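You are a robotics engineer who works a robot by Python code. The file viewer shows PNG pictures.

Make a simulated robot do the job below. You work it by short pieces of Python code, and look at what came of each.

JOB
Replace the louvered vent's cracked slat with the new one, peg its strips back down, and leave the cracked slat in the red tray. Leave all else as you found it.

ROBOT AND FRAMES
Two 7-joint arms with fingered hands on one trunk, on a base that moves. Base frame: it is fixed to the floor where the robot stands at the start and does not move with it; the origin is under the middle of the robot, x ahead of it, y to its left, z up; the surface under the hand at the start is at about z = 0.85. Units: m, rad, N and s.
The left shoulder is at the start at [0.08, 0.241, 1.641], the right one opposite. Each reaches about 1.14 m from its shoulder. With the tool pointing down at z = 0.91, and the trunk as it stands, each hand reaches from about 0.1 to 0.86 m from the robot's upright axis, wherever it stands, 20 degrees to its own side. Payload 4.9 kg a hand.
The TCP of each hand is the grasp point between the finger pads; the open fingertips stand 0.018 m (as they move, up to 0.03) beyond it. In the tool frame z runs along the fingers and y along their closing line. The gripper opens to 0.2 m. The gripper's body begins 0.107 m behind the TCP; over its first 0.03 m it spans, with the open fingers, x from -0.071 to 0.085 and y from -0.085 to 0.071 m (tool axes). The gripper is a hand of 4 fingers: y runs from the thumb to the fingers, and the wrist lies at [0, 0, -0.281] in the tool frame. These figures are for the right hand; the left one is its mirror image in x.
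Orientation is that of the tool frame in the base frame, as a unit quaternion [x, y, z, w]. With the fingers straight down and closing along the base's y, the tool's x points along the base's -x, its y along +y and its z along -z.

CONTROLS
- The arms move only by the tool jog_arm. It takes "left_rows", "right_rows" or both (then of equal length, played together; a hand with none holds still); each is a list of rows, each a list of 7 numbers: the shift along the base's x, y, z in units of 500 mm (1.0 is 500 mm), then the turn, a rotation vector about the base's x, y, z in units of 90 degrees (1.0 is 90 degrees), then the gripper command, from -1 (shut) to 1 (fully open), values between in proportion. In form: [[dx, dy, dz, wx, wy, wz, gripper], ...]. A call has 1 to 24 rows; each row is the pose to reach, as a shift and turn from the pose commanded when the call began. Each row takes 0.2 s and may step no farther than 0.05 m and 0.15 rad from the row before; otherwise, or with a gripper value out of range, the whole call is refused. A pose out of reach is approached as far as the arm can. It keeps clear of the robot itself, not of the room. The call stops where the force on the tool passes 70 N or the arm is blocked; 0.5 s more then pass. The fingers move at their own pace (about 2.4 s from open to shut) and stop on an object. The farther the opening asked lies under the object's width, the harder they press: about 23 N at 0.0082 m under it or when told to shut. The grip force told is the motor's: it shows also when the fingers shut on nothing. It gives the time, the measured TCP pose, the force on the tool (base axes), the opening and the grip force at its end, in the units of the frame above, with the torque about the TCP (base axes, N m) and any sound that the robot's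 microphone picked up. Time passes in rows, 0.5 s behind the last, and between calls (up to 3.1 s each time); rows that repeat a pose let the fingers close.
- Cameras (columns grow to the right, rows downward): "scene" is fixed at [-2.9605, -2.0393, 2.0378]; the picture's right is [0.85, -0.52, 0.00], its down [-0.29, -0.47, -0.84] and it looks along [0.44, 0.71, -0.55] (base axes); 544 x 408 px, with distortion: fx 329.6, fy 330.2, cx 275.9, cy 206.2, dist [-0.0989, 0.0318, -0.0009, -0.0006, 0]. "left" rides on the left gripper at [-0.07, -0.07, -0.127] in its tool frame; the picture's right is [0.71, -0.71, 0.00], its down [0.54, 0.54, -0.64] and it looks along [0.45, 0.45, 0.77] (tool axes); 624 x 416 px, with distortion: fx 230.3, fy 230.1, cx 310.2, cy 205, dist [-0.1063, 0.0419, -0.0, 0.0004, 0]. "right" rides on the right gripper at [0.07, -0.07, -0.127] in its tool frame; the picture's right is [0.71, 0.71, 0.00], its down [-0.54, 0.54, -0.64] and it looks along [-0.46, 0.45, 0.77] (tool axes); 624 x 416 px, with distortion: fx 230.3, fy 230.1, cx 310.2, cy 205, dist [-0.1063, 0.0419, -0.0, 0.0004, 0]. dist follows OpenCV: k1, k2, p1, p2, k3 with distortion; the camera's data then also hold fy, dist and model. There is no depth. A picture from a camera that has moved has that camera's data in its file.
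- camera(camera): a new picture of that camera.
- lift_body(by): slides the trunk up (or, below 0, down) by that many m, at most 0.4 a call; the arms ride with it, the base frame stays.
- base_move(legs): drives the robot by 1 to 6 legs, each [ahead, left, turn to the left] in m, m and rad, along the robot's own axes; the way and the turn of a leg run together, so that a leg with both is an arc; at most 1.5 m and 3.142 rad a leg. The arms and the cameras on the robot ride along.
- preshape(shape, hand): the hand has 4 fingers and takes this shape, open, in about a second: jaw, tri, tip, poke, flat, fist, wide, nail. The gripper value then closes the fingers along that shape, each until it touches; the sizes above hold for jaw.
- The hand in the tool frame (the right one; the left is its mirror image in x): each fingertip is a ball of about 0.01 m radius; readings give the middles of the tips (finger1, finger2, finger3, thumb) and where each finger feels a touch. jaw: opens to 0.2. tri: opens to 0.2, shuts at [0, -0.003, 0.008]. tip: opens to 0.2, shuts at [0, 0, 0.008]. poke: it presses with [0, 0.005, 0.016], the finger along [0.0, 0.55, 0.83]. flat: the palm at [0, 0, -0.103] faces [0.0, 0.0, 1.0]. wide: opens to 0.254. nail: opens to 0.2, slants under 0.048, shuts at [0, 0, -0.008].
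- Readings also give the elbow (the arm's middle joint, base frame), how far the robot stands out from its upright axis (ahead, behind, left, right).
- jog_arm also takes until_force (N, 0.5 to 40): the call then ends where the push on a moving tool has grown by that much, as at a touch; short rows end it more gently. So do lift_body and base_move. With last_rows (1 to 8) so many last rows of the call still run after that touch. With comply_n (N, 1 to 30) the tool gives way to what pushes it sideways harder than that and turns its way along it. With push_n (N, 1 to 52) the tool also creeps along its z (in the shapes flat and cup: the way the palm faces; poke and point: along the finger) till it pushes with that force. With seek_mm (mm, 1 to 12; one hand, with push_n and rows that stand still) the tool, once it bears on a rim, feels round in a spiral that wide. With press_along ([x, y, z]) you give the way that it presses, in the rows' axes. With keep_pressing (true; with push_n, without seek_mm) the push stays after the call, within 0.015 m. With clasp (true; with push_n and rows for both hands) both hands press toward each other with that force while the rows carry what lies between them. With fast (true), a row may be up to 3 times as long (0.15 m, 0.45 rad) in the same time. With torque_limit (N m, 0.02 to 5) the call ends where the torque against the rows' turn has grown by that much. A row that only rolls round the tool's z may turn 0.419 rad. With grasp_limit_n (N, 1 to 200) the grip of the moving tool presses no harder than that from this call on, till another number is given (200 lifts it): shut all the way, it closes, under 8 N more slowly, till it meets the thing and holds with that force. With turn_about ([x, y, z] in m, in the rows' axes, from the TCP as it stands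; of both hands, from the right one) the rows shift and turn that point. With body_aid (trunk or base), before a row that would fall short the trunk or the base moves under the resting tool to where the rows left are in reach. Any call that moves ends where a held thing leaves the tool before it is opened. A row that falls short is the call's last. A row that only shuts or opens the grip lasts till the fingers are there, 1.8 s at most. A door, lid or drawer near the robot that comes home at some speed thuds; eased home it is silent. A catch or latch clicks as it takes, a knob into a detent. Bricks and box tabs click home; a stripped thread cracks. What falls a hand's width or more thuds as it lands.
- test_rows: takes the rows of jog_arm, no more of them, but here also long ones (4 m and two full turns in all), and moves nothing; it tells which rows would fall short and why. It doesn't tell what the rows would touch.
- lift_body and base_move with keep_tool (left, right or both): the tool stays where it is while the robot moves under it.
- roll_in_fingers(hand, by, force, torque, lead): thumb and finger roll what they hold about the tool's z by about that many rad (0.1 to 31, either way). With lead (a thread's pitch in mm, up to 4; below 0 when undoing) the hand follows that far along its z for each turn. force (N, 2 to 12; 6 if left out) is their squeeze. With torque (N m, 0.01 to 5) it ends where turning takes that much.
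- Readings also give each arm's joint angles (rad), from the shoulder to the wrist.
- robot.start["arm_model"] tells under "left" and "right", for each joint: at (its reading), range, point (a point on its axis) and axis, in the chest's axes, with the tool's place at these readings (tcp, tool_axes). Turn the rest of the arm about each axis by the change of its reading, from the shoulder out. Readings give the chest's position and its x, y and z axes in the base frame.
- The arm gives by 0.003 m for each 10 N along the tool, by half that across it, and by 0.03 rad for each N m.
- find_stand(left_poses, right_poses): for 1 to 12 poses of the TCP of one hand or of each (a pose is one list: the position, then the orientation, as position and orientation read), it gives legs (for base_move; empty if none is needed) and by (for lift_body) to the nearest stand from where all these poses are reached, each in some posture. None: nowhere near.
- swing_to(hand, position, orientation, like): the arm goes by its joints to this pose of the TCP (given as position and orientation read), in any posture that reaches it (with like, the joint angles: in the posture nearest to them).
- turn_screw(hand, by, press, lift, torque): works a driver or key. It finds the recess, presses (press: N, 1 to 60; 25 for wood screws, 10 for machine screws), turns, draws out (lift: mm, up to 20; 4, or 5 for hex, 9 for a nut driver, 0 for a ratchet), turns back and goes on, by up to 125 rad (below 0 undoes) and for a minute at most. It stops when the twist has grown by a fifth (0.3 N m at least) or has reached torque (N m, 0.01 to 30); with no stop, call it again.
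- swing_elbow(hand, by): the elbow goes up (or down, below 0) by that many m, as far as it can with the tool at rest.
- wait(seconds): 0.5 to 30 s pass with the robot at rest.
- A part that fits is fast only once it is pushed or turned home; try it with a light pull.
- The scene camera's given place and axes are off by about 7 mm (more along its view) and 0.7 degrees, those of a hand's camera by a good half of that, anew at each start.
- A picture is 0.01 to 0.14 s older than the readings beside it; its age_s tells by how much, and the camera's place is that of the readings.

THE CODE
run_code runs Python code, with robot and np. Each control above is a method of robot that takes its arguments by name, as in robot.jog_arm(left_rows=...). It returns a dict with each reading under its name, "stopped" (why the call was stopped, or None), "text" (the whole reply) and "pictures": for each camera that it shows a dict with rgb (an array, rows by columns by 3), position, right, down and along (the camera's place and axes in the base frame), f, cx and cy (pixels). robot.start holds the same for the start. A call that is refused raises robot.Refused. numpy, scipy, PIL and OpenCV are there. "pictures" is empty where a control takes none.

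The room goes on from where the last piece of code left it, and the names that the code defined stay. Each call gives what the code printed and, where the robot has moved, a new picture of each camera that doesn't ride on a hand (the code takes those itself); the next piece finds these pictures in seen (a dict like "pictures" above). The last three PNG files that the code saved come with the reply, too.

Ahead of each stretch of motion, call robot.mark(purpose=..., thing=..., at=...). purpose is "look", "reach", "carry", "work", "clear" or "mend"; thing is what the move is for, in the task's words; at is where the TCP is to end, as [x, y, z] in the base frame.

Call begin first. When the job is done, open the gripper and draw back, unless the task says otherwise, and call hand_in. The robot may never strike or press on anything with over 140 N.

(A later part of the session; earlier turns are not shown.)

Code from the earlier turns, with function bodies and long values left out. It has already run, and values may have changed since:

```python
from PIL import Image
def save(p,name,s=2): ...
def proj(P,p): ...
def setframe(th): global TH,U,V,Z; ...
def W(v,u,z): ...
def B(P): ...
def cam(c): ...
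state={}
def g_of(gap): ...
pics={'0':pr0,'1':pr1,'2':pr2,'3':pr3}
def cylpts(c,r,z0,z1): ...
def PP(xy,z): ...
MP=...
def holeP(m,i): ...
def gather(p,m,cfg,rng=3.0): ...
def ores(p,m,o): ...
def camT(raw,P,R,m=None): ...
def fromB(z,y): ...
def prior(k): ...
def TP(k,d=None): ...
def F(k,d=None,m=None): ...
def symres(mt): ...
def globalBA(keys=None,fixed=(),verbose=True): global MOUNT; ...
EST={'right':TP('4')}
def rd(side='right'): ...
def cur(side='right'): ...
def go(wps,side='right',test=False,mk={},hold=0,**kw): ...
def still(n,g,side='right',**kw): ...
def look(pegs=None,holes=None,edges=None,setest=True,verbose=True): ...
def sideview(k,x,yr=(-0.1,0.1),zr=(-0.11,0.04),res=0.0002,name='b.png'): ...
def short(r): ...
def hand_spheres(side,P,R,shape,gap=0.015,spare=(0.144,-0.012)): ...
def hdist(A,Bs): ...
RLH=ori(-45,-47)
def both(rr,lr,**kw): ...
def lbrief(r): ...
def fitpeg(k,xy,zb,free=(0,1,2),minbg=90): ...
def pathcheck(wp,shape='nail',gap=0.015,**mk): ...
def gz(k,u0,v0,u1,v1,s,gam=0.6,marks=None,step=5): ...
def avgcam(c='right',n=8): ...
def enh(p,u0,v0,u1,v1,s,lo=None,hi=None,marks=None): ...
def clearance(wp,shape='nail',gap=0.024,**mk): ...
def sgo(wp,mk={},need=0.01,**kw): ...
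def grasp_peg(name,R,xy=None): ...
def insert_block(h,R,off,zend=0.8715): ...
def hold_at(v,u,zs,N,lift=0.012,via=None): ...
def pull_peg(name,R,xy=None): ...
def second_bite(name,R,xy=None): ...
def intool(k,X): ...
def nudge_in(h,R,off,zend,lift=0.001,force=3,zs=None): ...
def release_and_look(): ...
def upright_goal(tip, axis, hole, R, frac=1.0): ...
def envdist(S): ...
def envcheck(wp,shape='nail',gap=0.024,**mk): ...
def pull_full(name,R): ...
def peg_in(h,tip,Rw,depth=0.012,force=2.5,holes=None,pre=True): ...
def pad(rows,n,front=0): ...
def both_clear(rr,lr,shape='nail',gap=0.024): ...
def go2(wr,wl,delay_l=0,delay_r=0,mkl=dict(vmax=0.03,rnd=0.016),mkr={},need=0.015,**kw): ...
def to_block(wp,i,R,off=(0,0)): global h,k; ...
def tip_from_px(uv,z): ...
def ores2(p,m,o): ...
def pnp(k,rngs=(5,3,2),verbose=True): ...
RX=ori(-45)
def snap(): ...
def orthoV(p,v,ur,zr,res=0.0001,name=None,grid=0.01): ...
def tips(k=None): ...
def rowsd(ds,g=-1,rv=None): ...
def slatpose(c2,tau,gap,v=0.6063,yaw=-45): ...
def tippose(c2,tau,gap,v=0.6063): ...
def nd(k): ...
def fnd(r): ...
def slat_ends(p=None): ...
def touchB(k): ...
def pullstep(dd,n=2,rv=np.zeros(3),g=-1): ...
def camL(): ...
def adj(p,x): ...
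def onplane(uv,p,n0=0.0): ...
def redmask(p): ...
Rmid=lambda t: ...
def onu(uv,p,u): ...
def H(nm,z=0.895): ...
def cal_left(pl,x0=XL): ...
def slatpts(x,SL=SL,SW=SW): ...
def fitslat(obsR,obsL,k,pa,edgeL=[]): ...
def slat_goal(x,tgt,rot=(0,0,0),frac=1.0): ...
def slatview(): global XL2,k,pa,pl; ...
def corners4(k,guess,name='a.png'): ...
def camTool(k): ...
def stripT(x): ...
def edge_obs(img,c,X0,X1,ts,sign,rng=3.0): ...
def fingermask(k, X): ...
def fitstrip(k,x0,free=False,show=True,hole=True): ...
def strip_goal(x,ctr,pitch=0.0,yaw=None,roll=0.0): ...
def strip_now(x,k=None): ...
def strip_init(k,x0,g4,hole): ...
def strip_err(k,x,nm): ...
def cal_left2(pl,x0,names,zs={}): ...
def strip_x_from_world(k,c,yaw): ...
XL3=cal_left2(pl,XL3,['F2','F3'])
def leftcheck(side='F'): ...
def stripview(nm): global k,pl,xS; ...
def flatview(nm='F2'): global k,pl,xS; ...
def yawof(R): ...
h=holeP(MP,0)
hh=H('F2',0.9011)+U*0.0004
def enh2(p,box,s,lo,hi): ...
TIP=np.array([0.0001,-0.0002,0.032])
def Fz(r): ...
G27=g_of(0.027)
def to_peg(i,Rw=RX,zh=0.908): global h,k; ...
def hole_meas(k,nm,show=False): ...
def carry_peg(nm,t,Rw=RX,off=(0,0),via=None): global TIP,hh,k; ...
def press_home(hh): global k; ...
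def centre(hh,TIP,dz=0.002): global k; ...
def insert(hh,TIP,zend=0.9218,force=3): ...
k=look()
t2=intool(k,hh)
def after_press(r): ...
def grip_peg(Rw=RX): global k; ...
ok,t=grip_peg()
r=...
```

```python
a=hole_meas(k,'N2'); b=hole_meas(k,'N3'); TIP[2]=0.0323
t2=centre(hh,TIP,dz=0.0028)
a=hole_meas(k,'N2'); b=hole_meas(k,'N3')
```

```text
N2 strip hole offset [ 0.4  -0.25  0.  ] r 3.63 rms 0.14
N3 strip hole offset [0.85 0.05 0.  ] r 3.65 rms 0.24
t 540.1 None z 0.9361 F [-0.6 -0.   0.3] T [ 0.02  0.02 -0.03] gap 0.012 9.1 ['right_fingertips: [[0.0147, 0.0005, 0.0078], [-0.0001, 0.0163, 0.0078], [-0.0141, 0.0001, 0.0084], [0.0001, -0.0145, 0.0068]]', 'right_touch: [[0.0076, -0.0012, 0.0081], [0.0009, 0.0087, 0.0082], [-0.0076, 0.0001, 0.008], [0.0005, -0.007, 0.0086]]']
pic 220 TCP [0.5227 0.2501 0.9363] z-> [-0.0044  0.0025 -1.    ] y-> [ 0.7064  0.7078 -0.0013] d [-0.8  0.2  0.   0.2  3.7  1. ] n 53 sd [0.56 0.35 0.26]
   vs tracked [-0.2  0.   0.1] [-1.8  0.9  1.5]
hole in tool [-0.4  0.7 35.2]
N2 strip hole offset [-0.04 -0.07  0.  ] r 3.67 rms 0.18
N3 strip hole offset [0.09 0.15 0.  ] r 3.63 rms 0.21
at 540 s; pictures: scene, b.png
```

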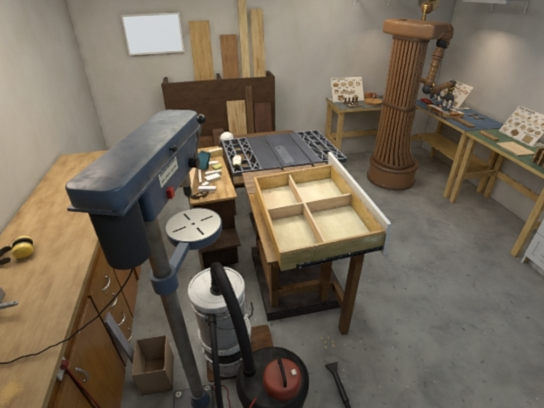

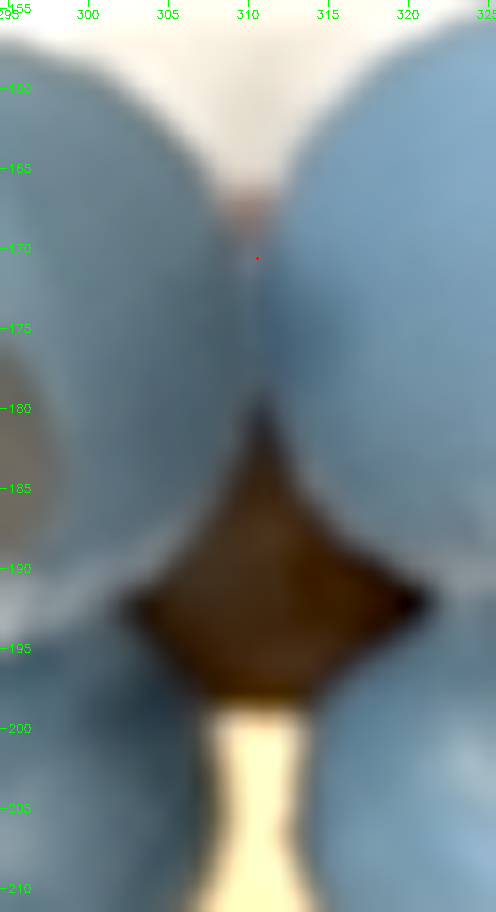

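```python
hh=H('N1',0.9011)
r=insert(hh,TIP,zend=0.9222)
k=look(); t2=intool(k,hh); print(t2)
if t2[2]<24.3 and np.hypot(t2[0],t2[1])<2: r=press_home(hh)
```

```text
tip to hole [-0.1  0.  -2.9]
t 541.4 stopped in row 4 (right hand): the force on the tool changed by as much as was asked; the commanded pose now lies on the row's line, as far along as the tool got z 0.9327 F [-0.5  0.3 -0.3] T [-0.02 -0.02 -0.02] gap 0.012 8.9 ['right_fingertips: [[0.0147, 0.0005, 0.0078], [-0.0001, 0.0163, 0.0078], [-0.0141, 0.0001, 0.0084], [0.0001, -0.0145, 0.0068]]', 'right_touch: [[0.0081, 0.0, 0.0082], [0.0, 0.0086, 0.0079], [-0.0079, -0.0001, 0.0077], [0.0, -0.0077, 0.0087]]']
pic 221 TCP [0.522  0.2505 0.9338] z-> [-0.0029  0.0025 -1.    ] y-> [ 7.066e-01  7.076e-01 -3.000e-04] d [-0.6  0.   1.2  0.   2.3  1. ] n 53 sd [0.56 0.36 0.26]
   vs tracked [-0.1  0.4  1.1] [0.5 3.4 0.7]
[-0.9  0.7 32.7]
at 541 s; pictures: scene
```

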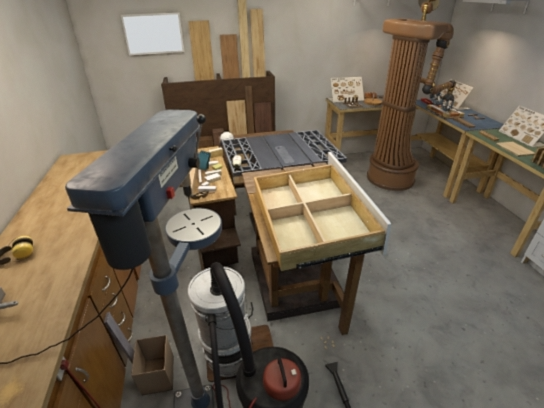

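```python
TIP=np.array([0.0002,-0.0001,0.0325])
robot.mark(purpose='mend',thing='peg to its hole in the strip',at=(hh+Z*0.034).tolist())
t2=centre(hh,TIP,dz=0.0015); a=hole_meas(k,'N2'); b=hole_meas(k,'N3')
if np.hypot(t2[0]-0.2,t2[1]+0.1)<0.9:
    r=insert(hh,TIP,zend=0.9222)
    k=look(); t2=intool(k,hh); print(t2)
    if t2[2]<24.3 and np.hypot(t2[0],t2[1])<2: r=press_home(hh)
```

```text
t 541.9 None z 0.9338 F [-0.2 -0.2 -0.2] T [-0.02  0.    0.01] gap 0.012 8.5 ['right_fingertips: [[0.0147, 0.0005, 0.0078], [-0.0001, 0.0163, 0.0078], [-0.0141, 0.0001, 0.0084], [0.0001, -0.0145, 0.0068]]', 'right_touch: [[0.0085, 0.0002, 0.0081], [-0.0003, 0.0086, 0.0076], [-0.0072, 0.0001, 0.0087], [0.0001, -0.0067, 0.0091]]']
pic 222 TCP [0.5237 0.2497 0.9354] z-> [-0.003   0.0028 -1.    ] y-> [ 7.062e-01  7.080e-01 -1.000e-04] d [-0.4  0.   1.2  0.4  2.   1.3] n 54 sd [0.56 0.35 0.27]
   vs tracked [ 0.4 -0.6  0.3] [0.4 0.1 0.6]
hole in tool [ 0.9  0.  34.3]
N2 strip hole offset [-0.35 -0.09  0.  ] r 3.75 rms 0.11
N3 strip hole offset [-0.31  0.17  0.  ] r 3.68 rms 0.18
tip to hole [-0.4  0.6 -1.8]
t 543.4 stopped in row 5 (right hand): the force on the tool changed by as much as was asked; the commanded pose now lies on the row's line, as far along as the tool got z 0.9334 F [0.1 0.1 2.2] T [ 0.01 -0.04  0.03] gap 0.0108 9.1 ['right_fingertips: [[0.0156, -0.0007, 0.0077], [0.0, 0.0154, 0.0073], [-0.0156, -0.0009, 0.0076], [-0.0005, -0.0153, 0.0073]]', 'right_touch: [[0.007, -0.0019, 0.0079], [0.0, 0.008, 0.0079], [-0.0081, 0.0004, 0.0087], [0.0003, -0.0068, 0.0093]]']
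pic 223 TCP [0.5236 0.2502 0.934 ] z-> [-0.0032  0.0022 -1.    ] y-> [ 7.067e-01  7.076e-01 -7.000e-04] d [-1.  -0.4  0.6  0.4  3.6  1.4] n 55 sd [0.56 0.35 0.26]
   vs tracked [ 0.5 -1.1  0.6] [0.2 3.7 0.6]
[ 0.5 -0.2 32.9]
at 543 s; pictures: scene, b.png
```

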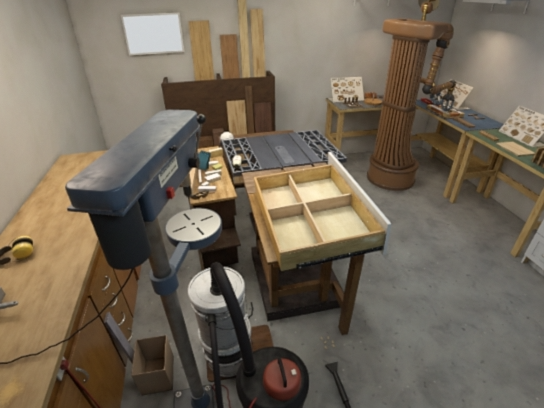

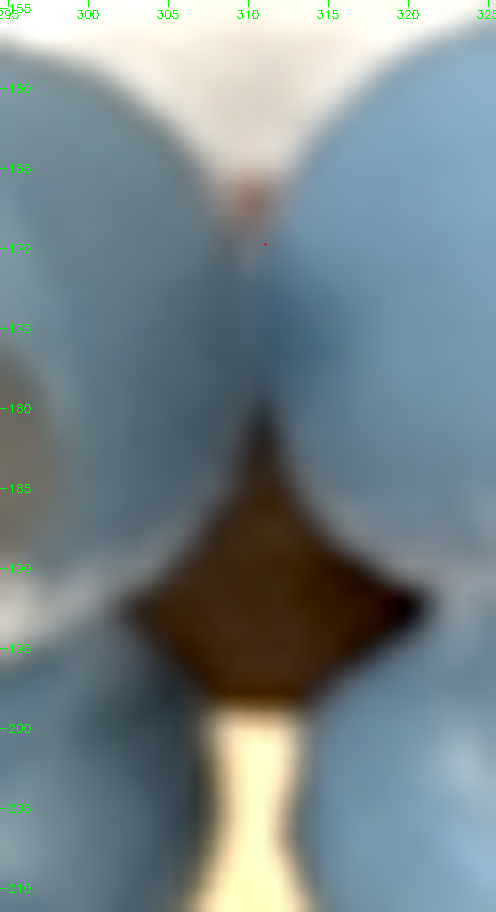

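```python
pv=avgcam('right',16)
c=camTool(k)
im=np.hstack([enh(pv,292,158,329,212,14,lo=5,hi=70),enh(pv,292,158,329,212,14,lo=20,hi=140,marks=proj(hh,F(k)))]); Image.fromarray(im).save('b.png')
pl=cam('left'); save(pl,'l.png',2); pa=adj(pl,XL3); print(proj(hh,pa))
```

```text
[405.80476277 -65.86575431]
at 543 s; pictures: b.png, l.png
```

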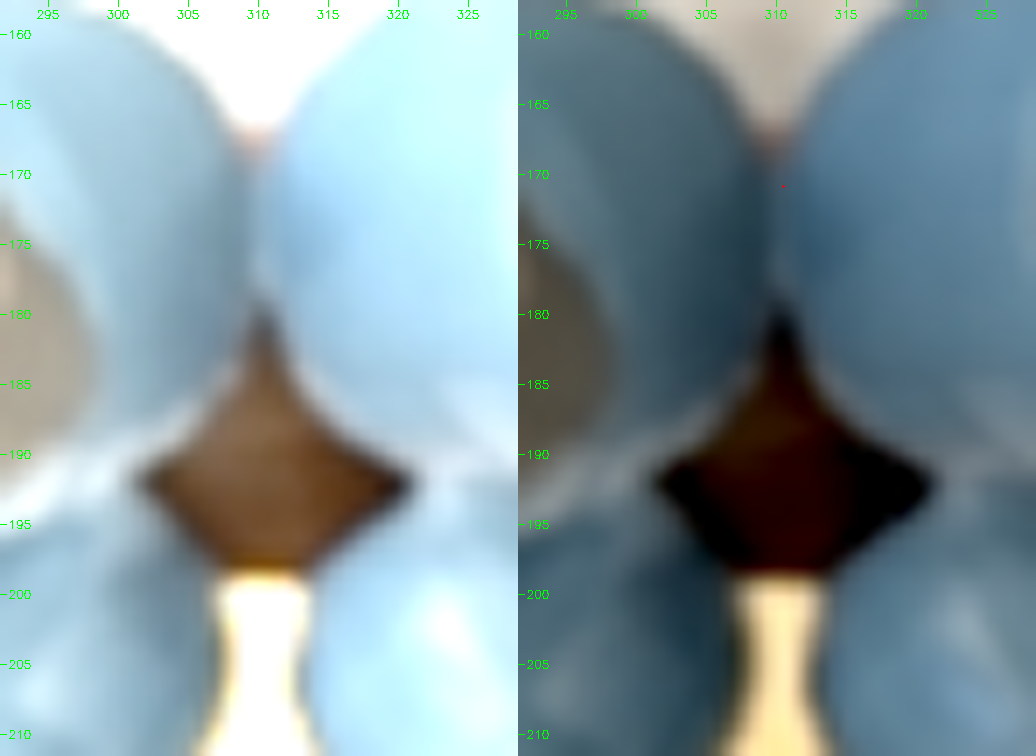

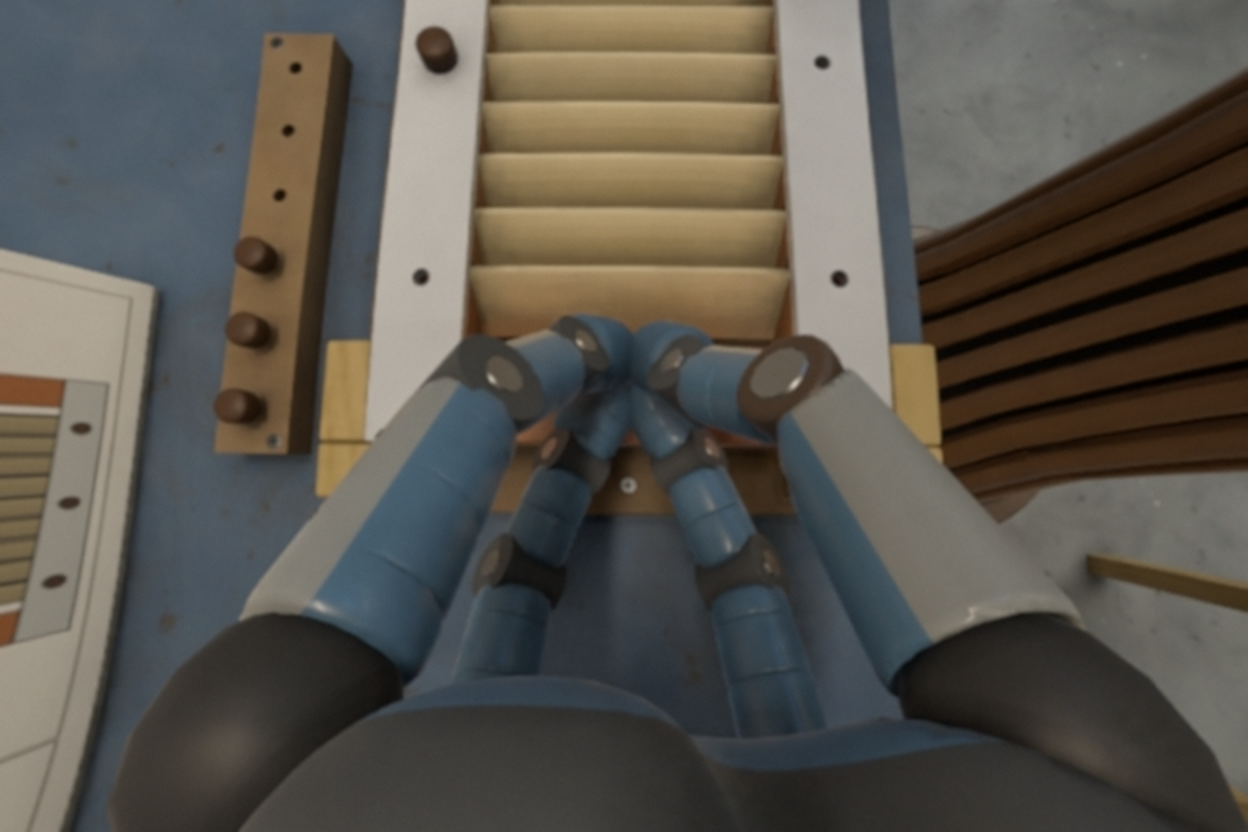

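```python
robot.mark(purpose='mend',thing='peg at its hole in the strip',at=cur()[0].tolist())
r=still(1,g_of(0.0165),quiet=True); short(r)
k=look(); pv=avgcam('right',12); print(intool(k,hh))
im=np.hstack([enh(pv,292,158,329,212,14,lo=5,hi=70),enh(pv,292,158,329,212,14,lo=10,hi=140,marks=proj(hh,F(k)))]); Image.fromarray(im).save('b.png')
```

```text
t 544.7 None z 0.9322 F [-0.1  0.   0.8] T [-0.03  0.04 -0.01] gap 0.015 0.1 ['right_fingertips: [[0.017, -0.0014, 0.0095], [-0.0002, 0.0182, 0.0085], [-0.0176, -0.0012, 0.0079], [0.0004, -0.0178, 0.0081]]']
pic 224 TCP [0.5244 0.2494 0.9336] z-> [-0.0034  0.0031 -1.    ] y-> [ 7.058e-01  7.085e-01 -2.000e-04] d [-0.6  0.3  0.9  0.3  3.1  2.5] n 58 sd [0.56 0.35 0.27]
   vs tracked [ 0.8 -0.8 -0.3] [0.9 0.2 1.3]
[ 1.6 -0.3 32.6]
at 545 s; pictures: scene, b.png
```

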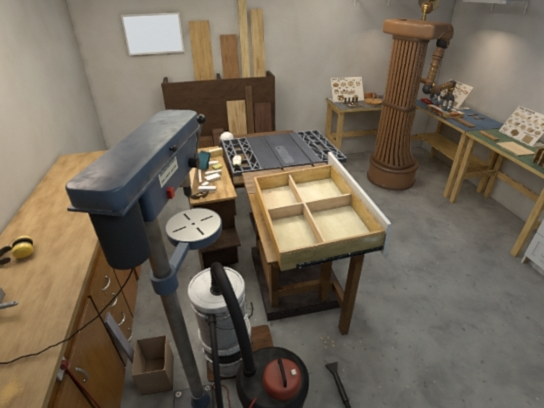

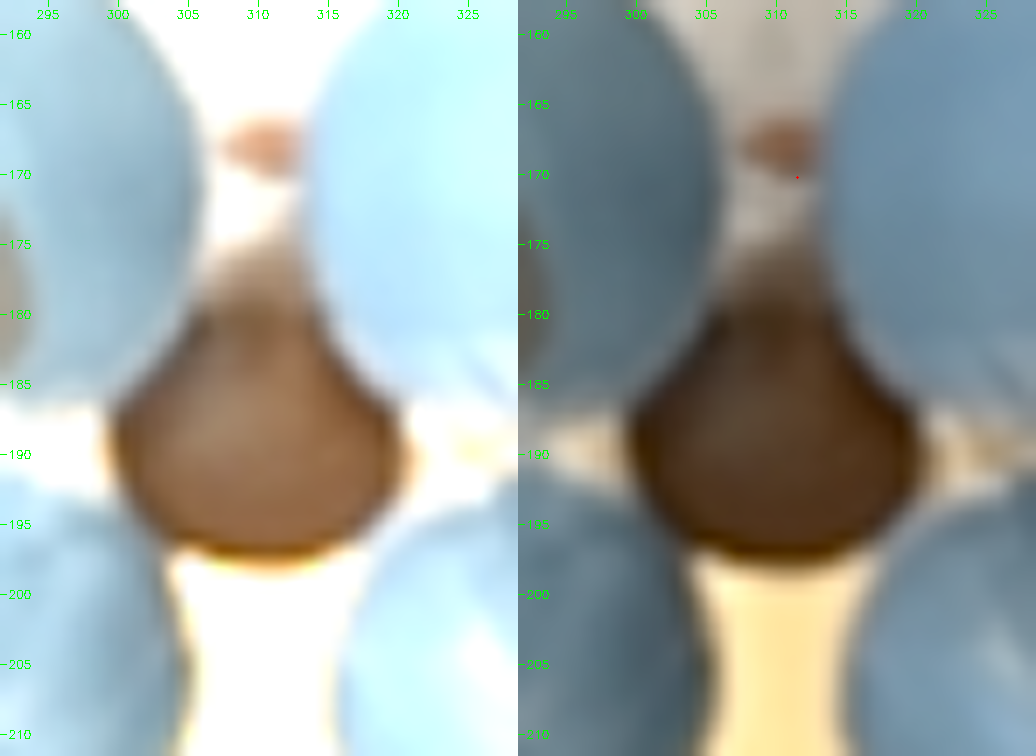

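```python
P,R=cur()
r=go([(P+V*0.002+U*0.0037-Z*0.0008,R,state['rightg'],0.002)],quiet=True,mk=dict(acc=0.002)); short(r)
def slit():
    global k,pv
    k=look(); pv=avgcam('right',12); print('hole in tool',intool(k,hh),'px',proj(hh,F(k)).round(1),'axis at strip level px',proj(np.array([0,0,intool(k,hh)[2]/1000]),camTool(k)).round(1))
    im=np.hstack([enh(pv,292,158,329,212,14,lo=5,hi=70),enh(pv,292,158,329,212,14,lo=10,hi=140,marks=proj(hh,F(k)))]); Image.fromarray(im).save('b.png')
slit()
```

```text
t 545.9 None z 0.9318 F [-0.3 -0.2 -0.2] T [ 0.04 -0.02 -0.01] gap 0.0157 0.1 ['right_fingertips: [[0.017, -0.0014, 0.0095], [-0.0002, 0.0182, 0.0085], [-0.0185, -0.0003, 0.0078], [0.0004, -0.0178, 0.0081]]']
pic 225 TCP [0.5261 0.2545 0.9324] z-> [-0.0035  0.0017 -1.    ] y-> [ 0.7069  0.7073 -0.0013] d [-0.9  0.  -0.1  0.5  3.  -0. ] n 52 sd [0.56 0.36 0.25]
   vs tracked [-0.3  1.4 -0.4] [-1.4  0.1 -1.6]
hole in tool [-0.8 -5.  31.4] px [305.  169.1] axis at strip level px [310.3 172.4]
at 546 s; pictures: scene, b.png
```

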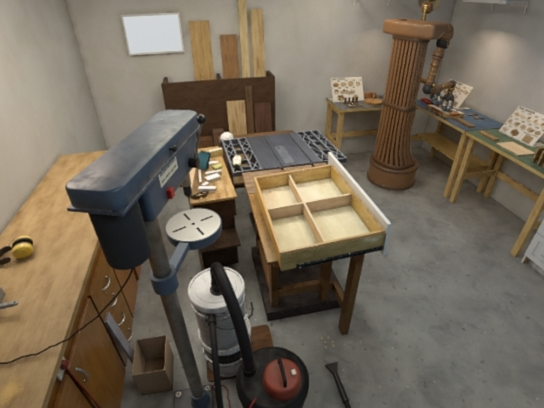

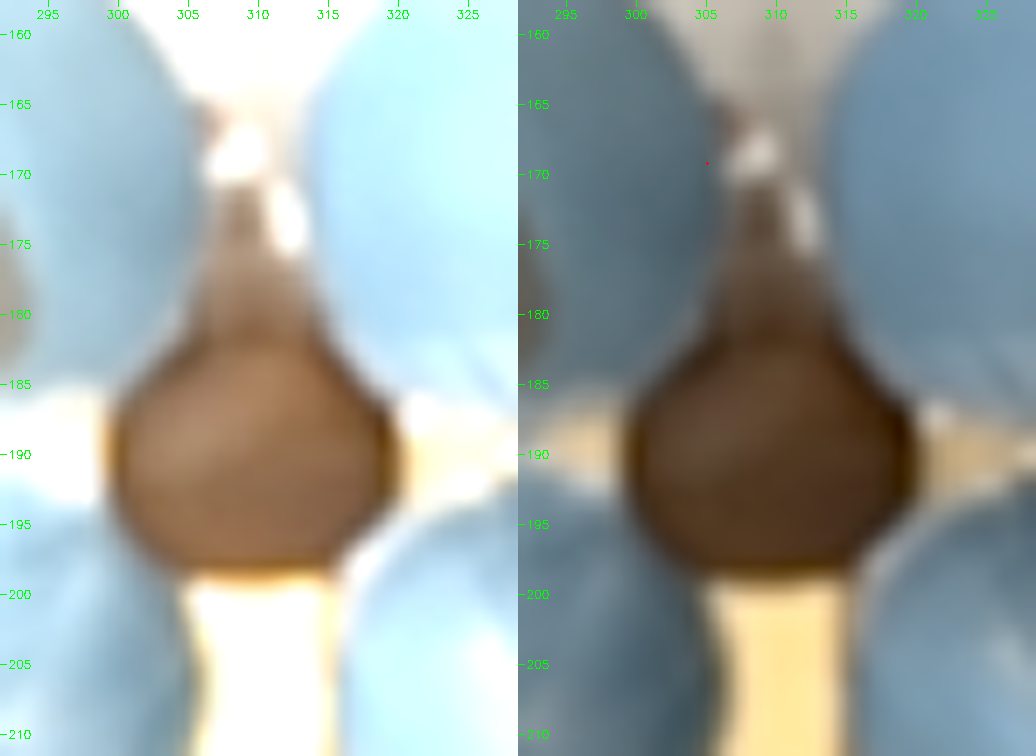

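```python
P,R=cur()
r=go([(P+V*0.0005-U*0.001-Z*0.0003,R,state['rightg'],0.002)],quiet=True,mk=dict(acc=0.002)); short(r)
r=still(1,-1,quiet=True,grasp_limit_n=5); short(r)
P,R=cur()
r=go([(P+Z*0.002,R,-1,0.002)],quiet=True,mk=dict(acc=0.002)); short(r)
slit()
```

```text
t 546.4 None z 0.9312 F [ 0.   0.2 -0.6] T [ 0.02 -0.03  0.01] gap 0.0157 0.1 ['right_fingertips: [[0.017, -0.0014, 0.0095], [-0.0002, 0.0182, 0.0085], [-0.0185, -0.0003, 0.0078], [0.0004, -0.0178, 0.0081]]']
t 547.1 None z 0.9314 F [-0.1  0.2  0.8] T [0.02 0.04 0.01] gap 0.0077 4.9 ['right_fingertips: [[0.0145, 0.0006, 0.0093], [0.0005, 0.0161, 0.0088], [-0.0167, 0.0005, 0.0085], [0.0, -0.0142, 0.0088]]', 'right_touch: [[0.007, -0.0002, 0.0087], [-0.0003, 0.0083, 0.0077], [-0.0077, 0.0003, 0.0081], [0.0004, -0.0061, 0.0088]]']
t 547.9 None z 0.9322 F [0.  0.2 0.4] T [0.02 0.02 0.  ] gap 0.0101 5.5 ['right_fingertips: [[0.0145, 0.0006, 0.0093], [-0.0003, 0.0148, 0.0086], [-0.0163, -0.0004, 0.0074], [0.0008, -0.0148, 0.0077]]', 'right_touch: [[0.0081, 0.0, 0.0089], [-0.0005, 0.0078, 0.0084], [-0.0083, 0.0, 0.0088], [0.0003, -0.0069, 0.0094]]']
pic 226 TCP [0.5277 0.2529 0.9334] z-> [-0.0039  0.0036 -1.    ] y-> [ 7.068e-01  7.074e-01 -2.000e-04] d [-1.  -0.1  0.6  1.   4.2  0.5] n 57 sd [0.55 0.36 0.26]
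   vs tracked [ 1.1 -0.6 -0.7] [1.9 0.4 0.1]
hole in tool [ 1.4 -5.1 32.3] px [307.  166.7] axis at strip level px [310.3 171.8]
at 548 s; pictures: scene, b.png
```

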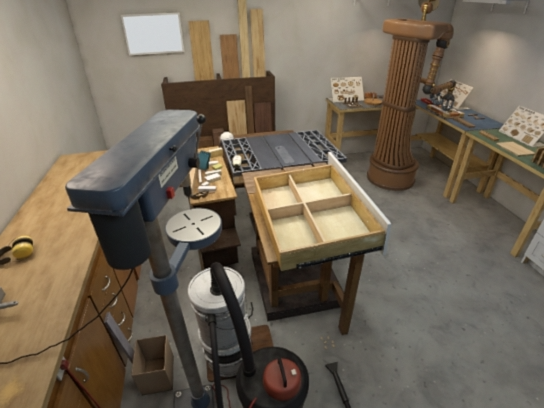

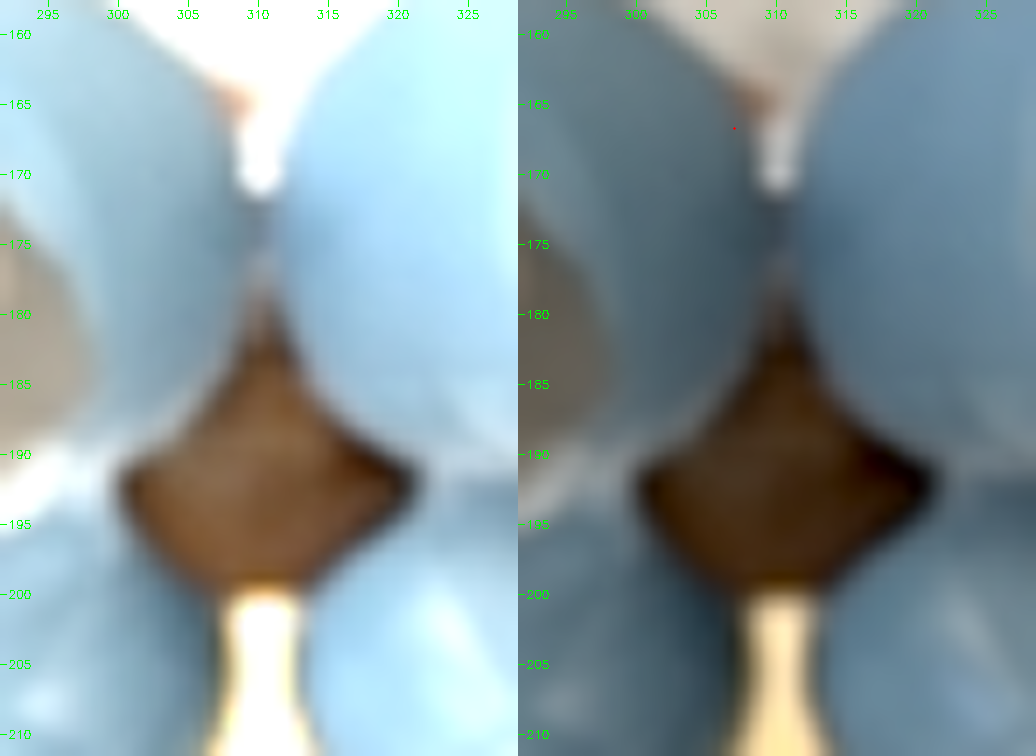

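```python
print(pv['f32'][167:178,308:313].mean(2).round().astype(int))
def tipvu(v,u,z): return np.array([(-v+u)*0.7071e-3,(v+u)*0.7071e-3,z])
TIP=tipvu(0.4,0,0.0312)
P,R=cur(); d=hh-(P+R.apply(TIP))
r=go([(P+Z*0.001,R,-1,0.002),(P+d+Z*0.002,R,-1,0.002)],quiet=True,mk=dict(acc=0.002,rnd=0.001)); short(r)
slit(); print(pv['f32'][167:178,308:313].mean(2).round().astype(int))
```

```text
[[47 68 89 88 70]
 [45 67 89 84 64]
 [41 64 89 78 58]
 [40 64 91 77 55]
 [36 47 63 56 48]
 [34 33 36 39 43]
 [33 31 31 37 41]
 [33 31 31 36 40]
 [32 31 32 37 39]
 [33 33 36 39 39]
 [33 33 36 37 38]]
t 549.0 None z 0.9347 F [-0.3 -0.6 -0.9] T [ 0.   -0.01 -0.05] gap 0.0101 5.1 ['right_fingertips: [[0.0145, 0.0006, 0.0093], [-0.0003, 0.0148, 0.0086], [-0.0163, -0.0004, 0.0074], [0.0008, -0.0148, 0.0077]]', 'right_touch: [[0.0075, 0.0007, 0.009], [0.0, 0.0077, 0.0084], [-0.0083, -0.0002, 0.0076], [-0.0005, -0.0072, 0.0088]]']
pic 227 TCP [0.5214 0.2506 0.9358] z-> [-0.0031  0.0023 -1.    ] y-> [ 7.064e-01  7.078e-01 -6.000e-04] d [-0.6  0.1  0.6 -1.1  3.5  1.8] n 52 sd [0.56 0.36 0.27]
   vs tracked [-1.3  0.3  1.5] [-1.3 -0.7  0.5]
hole in tool [-1.4  1.  34.7] px [309.9 172. ] axis at strip level px [310.3 170.2]
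[[54 69 75 73 64]
 [44 52 59 61 56]
 [39 43 50 52 52]
 [37 41 48 48 49]
 [36 40 47 47 46]
 [35 37 42 43 44]
 [34 34 38 41 42]
 [33 32 34 39 41]
 [32 32 34 38 39]
 [33 33 36 39 38]
 [33 33 36 37 37]]
at 549 s; pictures: scene, b.png
```

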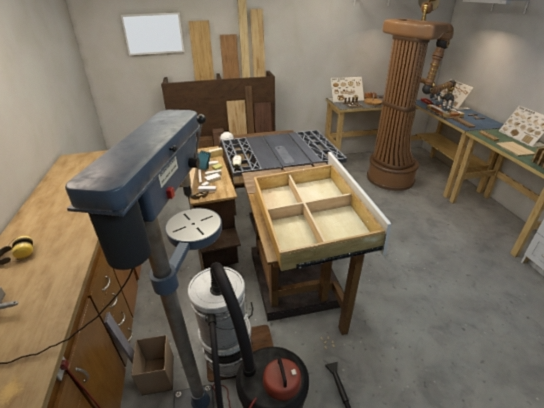

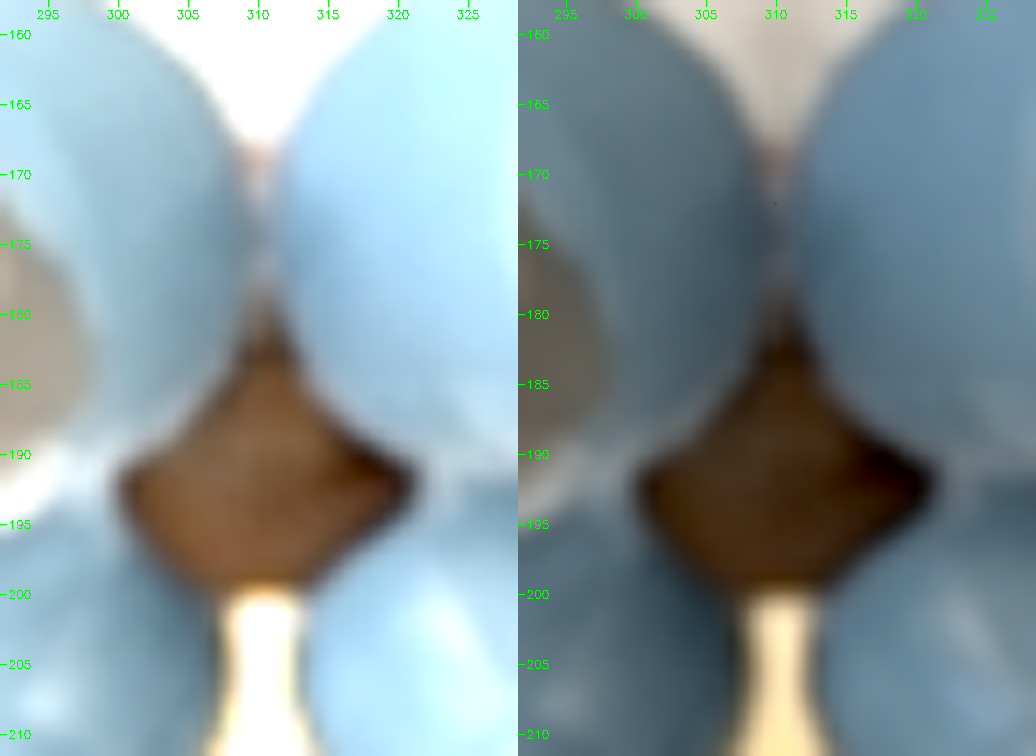

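```python
TIP=tipvu(0.7,0,0.0312)
r=insert(hh,TIP,zend=0.9218)
k=look(); t2=intool(k,hh); print(t2)
if t2[2]<24.3 and np.hypot(t2[0],t2[1])<2.2: r=press_home(hh)
else: slit()
```

```text
tip to hole [ 1.  -0.3 -3.5]
t 551.3 stopped in row 7 (right hand): the force on the tool changed by as much as was asked; the commanded pose now lies on the row's line, as far along as the tool got z 0.9219 F [ 0.7 -0.3  1.4] T [ 0.03 -0.03  0.02] gap 0.0099 4.8 ['right_fingertips: [[0.0145, 0.0006, 0.0093], [-0.0003, 0.0148, 0.0086], [-0.0163, -0.0004, 0.0074], [0.0008, -0.0148, 0.0077]]', 'right_touch: [[0.0078, -0.0009, 0.0091], [0.0005, 0.0079, 0.0086], [-0.0084, 0.0001, 0.009], [-0.0008, -0.008, 0.008]]']
pic 228 TCP [0.5218 0.2503 0.9229] z-> [-0.0019  0.0036 -1.    ] y-> [0.7064 0.7078 0.0012] d [-0.4  0.4  0.5  0.7  2.6  1.2] n 52 sd [0.58 0.35 0.25]
   vs tracked [-0.5  1.1  1. ] [-0.3  2.8  0.9]
[-0.9  0.9 21.8]
t 555.1 None z 0.9355 F [-0.1 -0.1  0.9] T [-0.03  0.01 -0.01] gap 0.0001 5.0 ['right_fingertips: [[0.0112, 0.0013, 0.0105], [0.0007, 0.0112, 0.0088], [-0.0112, 0.0011, 0.0104], [0.0001, -0.0099, 0.0085]]']
t 556.4 None z 0.926 F [-1.2 -1.4 12.1] T [-0.09  0.06  0.  ] gap 0.0001 4.9 ['right_fingertips: [[0.0109, 0.0015, 0.0092], [0.0007, 0.0112, 0.0088], [-0.0112, 0.0011, 0.0104], [0.0001, -0.0099, 0.0085]]', 'right_touch: [[0.0056, 0.0015, 0.0121], -, -, [0.0003, -0.0053, 0.0123]]', 'heard: snap']
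end force [-3.9, -2.5, 23.3]
pic 230 TCP [0.5248 0.25   0.9258] z-> [-0.0023  0.0028 -1.    ] y-> [7.082e-01 7.060e-01 3.000e-04] d [-0.7  0.  -0.2  0.6  2.7  0. ] n 57 sd [0.57 0.37 0.27]
   vs tracked [ 0.2 -0.3 -0.2] [0.9 2.8 0.2]
at 556 s; pictures: scene, c.png
```

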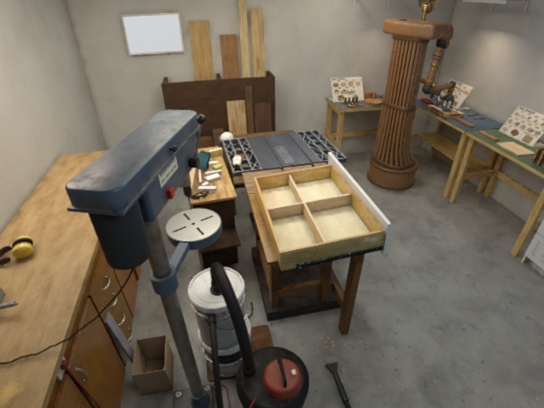

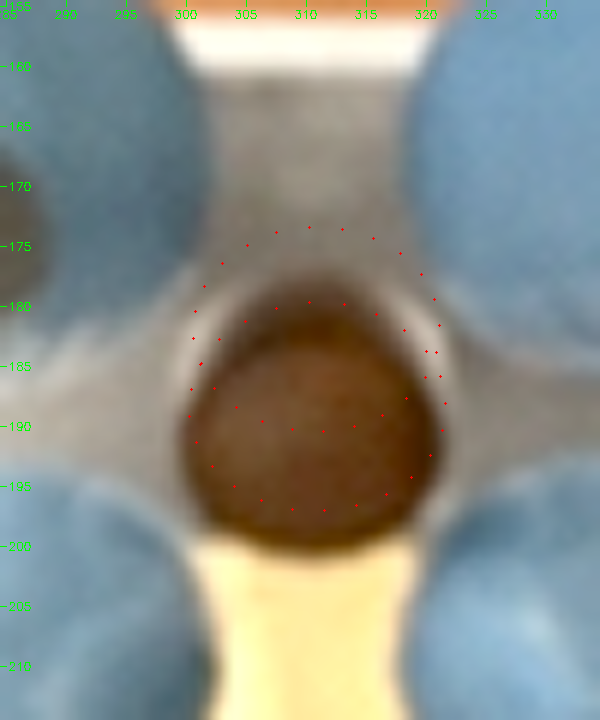

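```python
after_press(r)
P,R=cur(); h=holeP(MP,3); d=B(h-P); L=np.hypot(d[0],d[1]); zt=0.952; zh=0.908
wr=[(PP(P,B(P)[2]+0.02),R,G27,0.018),(PP(P+(h-P)*0.025/L,zt),R,G27,0.03),(PP(h-(h-P)*0.02/L,zt-0.004),RX,G27,0.04),(PP(h,zh+0.012),RX,G27,0.02),(PP(h,zh),RX,G27,0.012)]
EST['left']=(rd('left')[0]-Z*0.004,RLH); PL=EST['left'][0]
wl=[(PL+Z*0.03,RLH,-1,0.02),(W(0.58,0.56,0.985),RLH,g_of(0.02),0.04),(W(0.45,0.76,1.03),RLH,g_of(0.06),0.04)]
go(wl,side='left',test=True,mk=dict(vmax=0.04,rnd=0.016)); print(envcheck(wr,'jaw',0.027,rnd=0.016))
robot.mark(purpose='reach',thing='peg in the peg block',at=PP(h,0.888).tolist())
r=go2(wr,wl,mkl=dict(vmax=0.04,rnd=0.016),mkr=dict(rnd=0.016),need=0.0,grasp_limit_n=200)
k=look(holes=[0,1,2]); save(pics[k],'a.png',2)
Image.fromarray(enh(pics[k],285,150,335,215,12,marks=proj(cylpts(h[:2],MP['rP'],0.875,0.8835)[::2],F(k)))).save('b.png')
```

```text
12 rows every row is in reach
left fingertips at the last pose, as now bent (base frame): [[0.67, 0.563, 1.03], [0.674, 0.574, 1.019], [0.661, 0.578, 1.019], [0.656, 0.568, 1.029]]
{'blkF1': 0.029, 'blkF1b': 0.058, 'blkF0': 0.097, 'blkF0b': 0.109, 'vent': -0.007, 'pegblock': 0.019, 'base': 0.034, 'bench': 0.038, 'card': 0.064}
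rows 13 clearance 0.1357
t 560.1 None z 0.9094 F [-0.   0.1  0.8] T [ 0.01 -0.01 -0.02] gap 0.0275 0.1 ['right_fingertips: [[0.0227, 0.0007, 0.0083], [-0.0003, 0.0231, 0.0076], [-0.0236, 0.0002, 0.0081], [0.0004, -0.0241, 0.0082]]']
L None [0.4503 0.7586 1.0318] F [-0.2 -0.2  0.2] T [-0.01 -0.    0.02] 0.0613 ['left_fingertips: [[-0.0404, 0.0004, 0.0079], [0.0001, 0.0393, 0.0086], [0.0401, 0.0007, 0.0076], [-0.0002, -0.0396, 0.0083]]']
pic 231 TCP [0.7823 0.4292 0.9092] z-> [ 0.0023 -0.0011 -1.    ] y-> [0.7107 0.7035 0.0008] d [ 0.2 -0.  -0.6 -0.3  0.8 -3.8] n 91 sd [0.14 0.15 0.17]
   vs tracked [0.1 0.9 1.2] [-1.1 -2.3 -5.1]
at 560 s; pictures: scene, a.png, b.png
```

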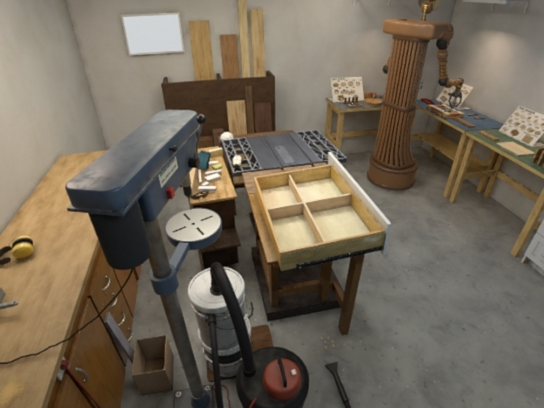

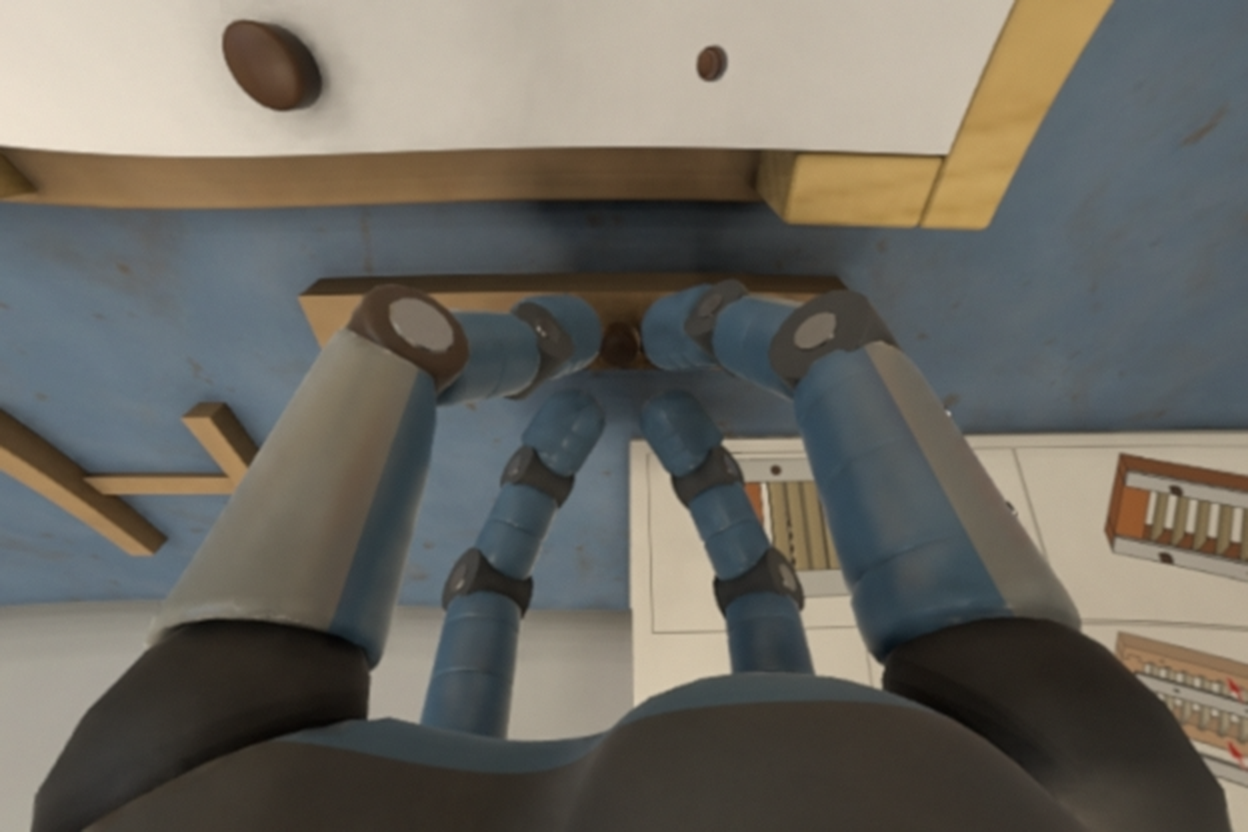

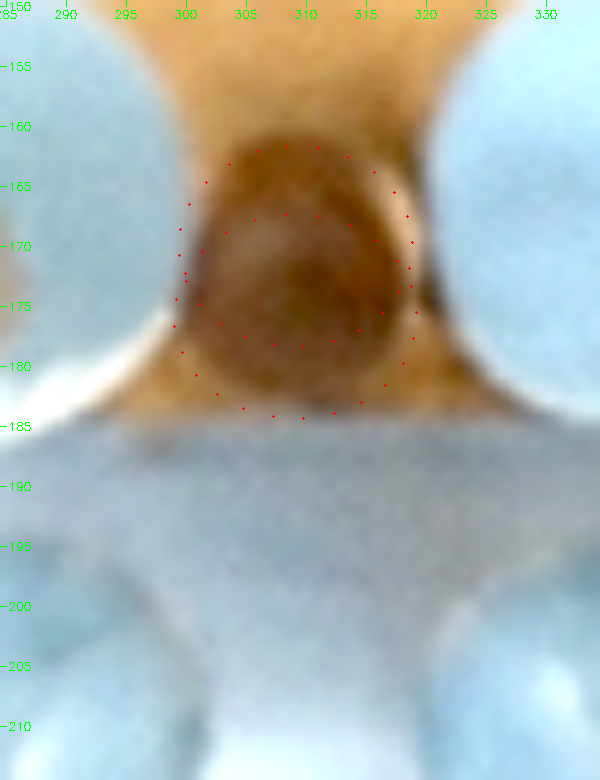

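```python
def grip_peg(i,Rw=RX):
    global k
    hs=list(range(i))
    r=go([(PP(h,0.895),Rw,G27,0.006),(PP(h,0.8878),Rw,G27,0.004)],quiet=True,mk=dict(acc=0.004,rnd=0.003,wmax=0.3)); short(r)
    k=look(holes=hs); t=intool(k,h); print('block hole in tool',t)
    if np.hypot(t[0],t[1])>1.3 or t[2]>19.6 or t[2]<17.5:
        r=go([(PP(h,0.8879),Rw,G27,0.003)],quiet=True,mk=dict(acc=0.004,wmax=0.3)); short(r)
    r=still(1,-1,quiet=True,grasp_limit_n=6.5); short(r)
    k=look(holes=hs); t=intool(k,h); print('block hole in tool',t)
    Image.fromarray(enh(pics[k],295,158,326,212,16)).save('c.png')
    T=[l for l in r['text'].split('\n') if l.startswith('right_touch')]
    ok=bool(T) and '-,' not in T[0] and '-]' not in T[0] and 0.006<r['right_finger_gap']<0.016 and r['right_finger_force']>4.5
    return ok,t
ok,t=grip_peg(3)
if ok:
    r=carry_peg('N2',t); print(avgcam('right',8)['f32'][164:180,308:313].mean(2).round().astype(int))
```

```text
t 561.5 None z 0.8871 F [-0.5 -0.1  0.5] T [0.   0.02 0.  ] gap 0.0275 0.0 ['right_fingertips: [[0.0227, 0.0007, 0.0083], [-0.0003, 0.0231, 0.0076], [-0.0236, 0.0002, 0.0081], [0.0004, -0.0241, 0.0082]]']
pic 232 TCP [0.7818 0.4288 0.8877] z-> [ 0.004  -0.0045 -1.    ] y-> [ 7.035e-01  7.107e-01 -4.000e-04] d [ 0.6 -1.  -0.3 -2.  -0.8 -2.2] n 87 sd [0.13 0.14 0.16]
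   vs tracked [-0.4  0.5 -0.1] [-4.5 -4.   5.1]
block hole in tool [-0.5 -0.1 18.6]
t 562.8 None z 0.887 F [0.3 0.  0.8] T [0.01 0.01 0.  ] gap 0.0125 6.5 ['right_fingertips: [[0.0143, 0.0004, 0.0081], [0.0004, 0.0165, 0.008], [-0.0149, 0.0, 0.0075], [0.0003, -0.0149, 0.0076]]', 'right_touch: [[0.0083, -0.0012, 0.0084], [0.0012, 0.0073, 0.0077], [-0.0082, 0.0001, 0.0081], [0.0005, -0.0066, 0.0082]]']
pic 233 TCP [0.7818 0.4286 0.8877] z-> [ 0.004  -0.0049 -1.    ] y-> [ 7.037e-01  7.105e-01 -7.000e-04] d [ 0.4 -1.1 -0.2 -1.7  0.3 -2.3] n 103 sd [0.11 0.12 0.14]
   vs tracked [ 0.  -0.1  0. ] [-0.4  0.  -0.2]
block hole in tool [-0.4 -0.  18.6]
clear 0.3177
t 566.4 None z 0.9402 F [-0.4 -0.   0.2] T [ 0.03 -0.01 -0.02] gap 0.0117 7.3 ['right_fingertips: [[0.0143, 0.0004, 0.0081], [0.0004, 0.0165, 0.008], [-0.0149, 0.0, 0.0075], [0.0003, -0.0149, 0.0076]]', 'right_touch: [[0.0079, -0.0005, 0.0085], [0.0, 0.0081, 0.0077], [-0.0077, 0.0002, 0.0085], [-0.0006, -0.0086, 0.0078]]']
pic 234 TCP [0.5233 0.3506 0.9419] z-> [-1.e-03  2.e-04 -1.e+00] y-> [ 7.024e-01  7.118e-01 -6.000e-04] d [-0.3  0.4  0.8  0.5  0.8 -0.5] n 91 sd [0.21 0.37 0.1 ]
   vs tracked [ 0.  -0.2  2.3] [0.2 1.  6.7]
hole in tool [-0.1  0.1 40.8]
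[[67 53 44 48 62]
 [44 36 33 35 45]
 [41 36 35 36 43]
 [43 44 49 48 48]
 [42 50 59 59 49]
 [36 46 60 61 45]
 [32 42 59 60 43]
 [30 38 54 55 39]
 [29 33 44 45 34]
 [28 30 38 39 31]
 [29 30 34 34 29]
 [29 29 32 32 28]
 [30 29 32 33 28]
 [30 29 29 29 27]
 [31 28 25 24 25]
 [30 25 20 18 21]]
at 566 s; pictures: scene, c.png, a.png, b.png
```

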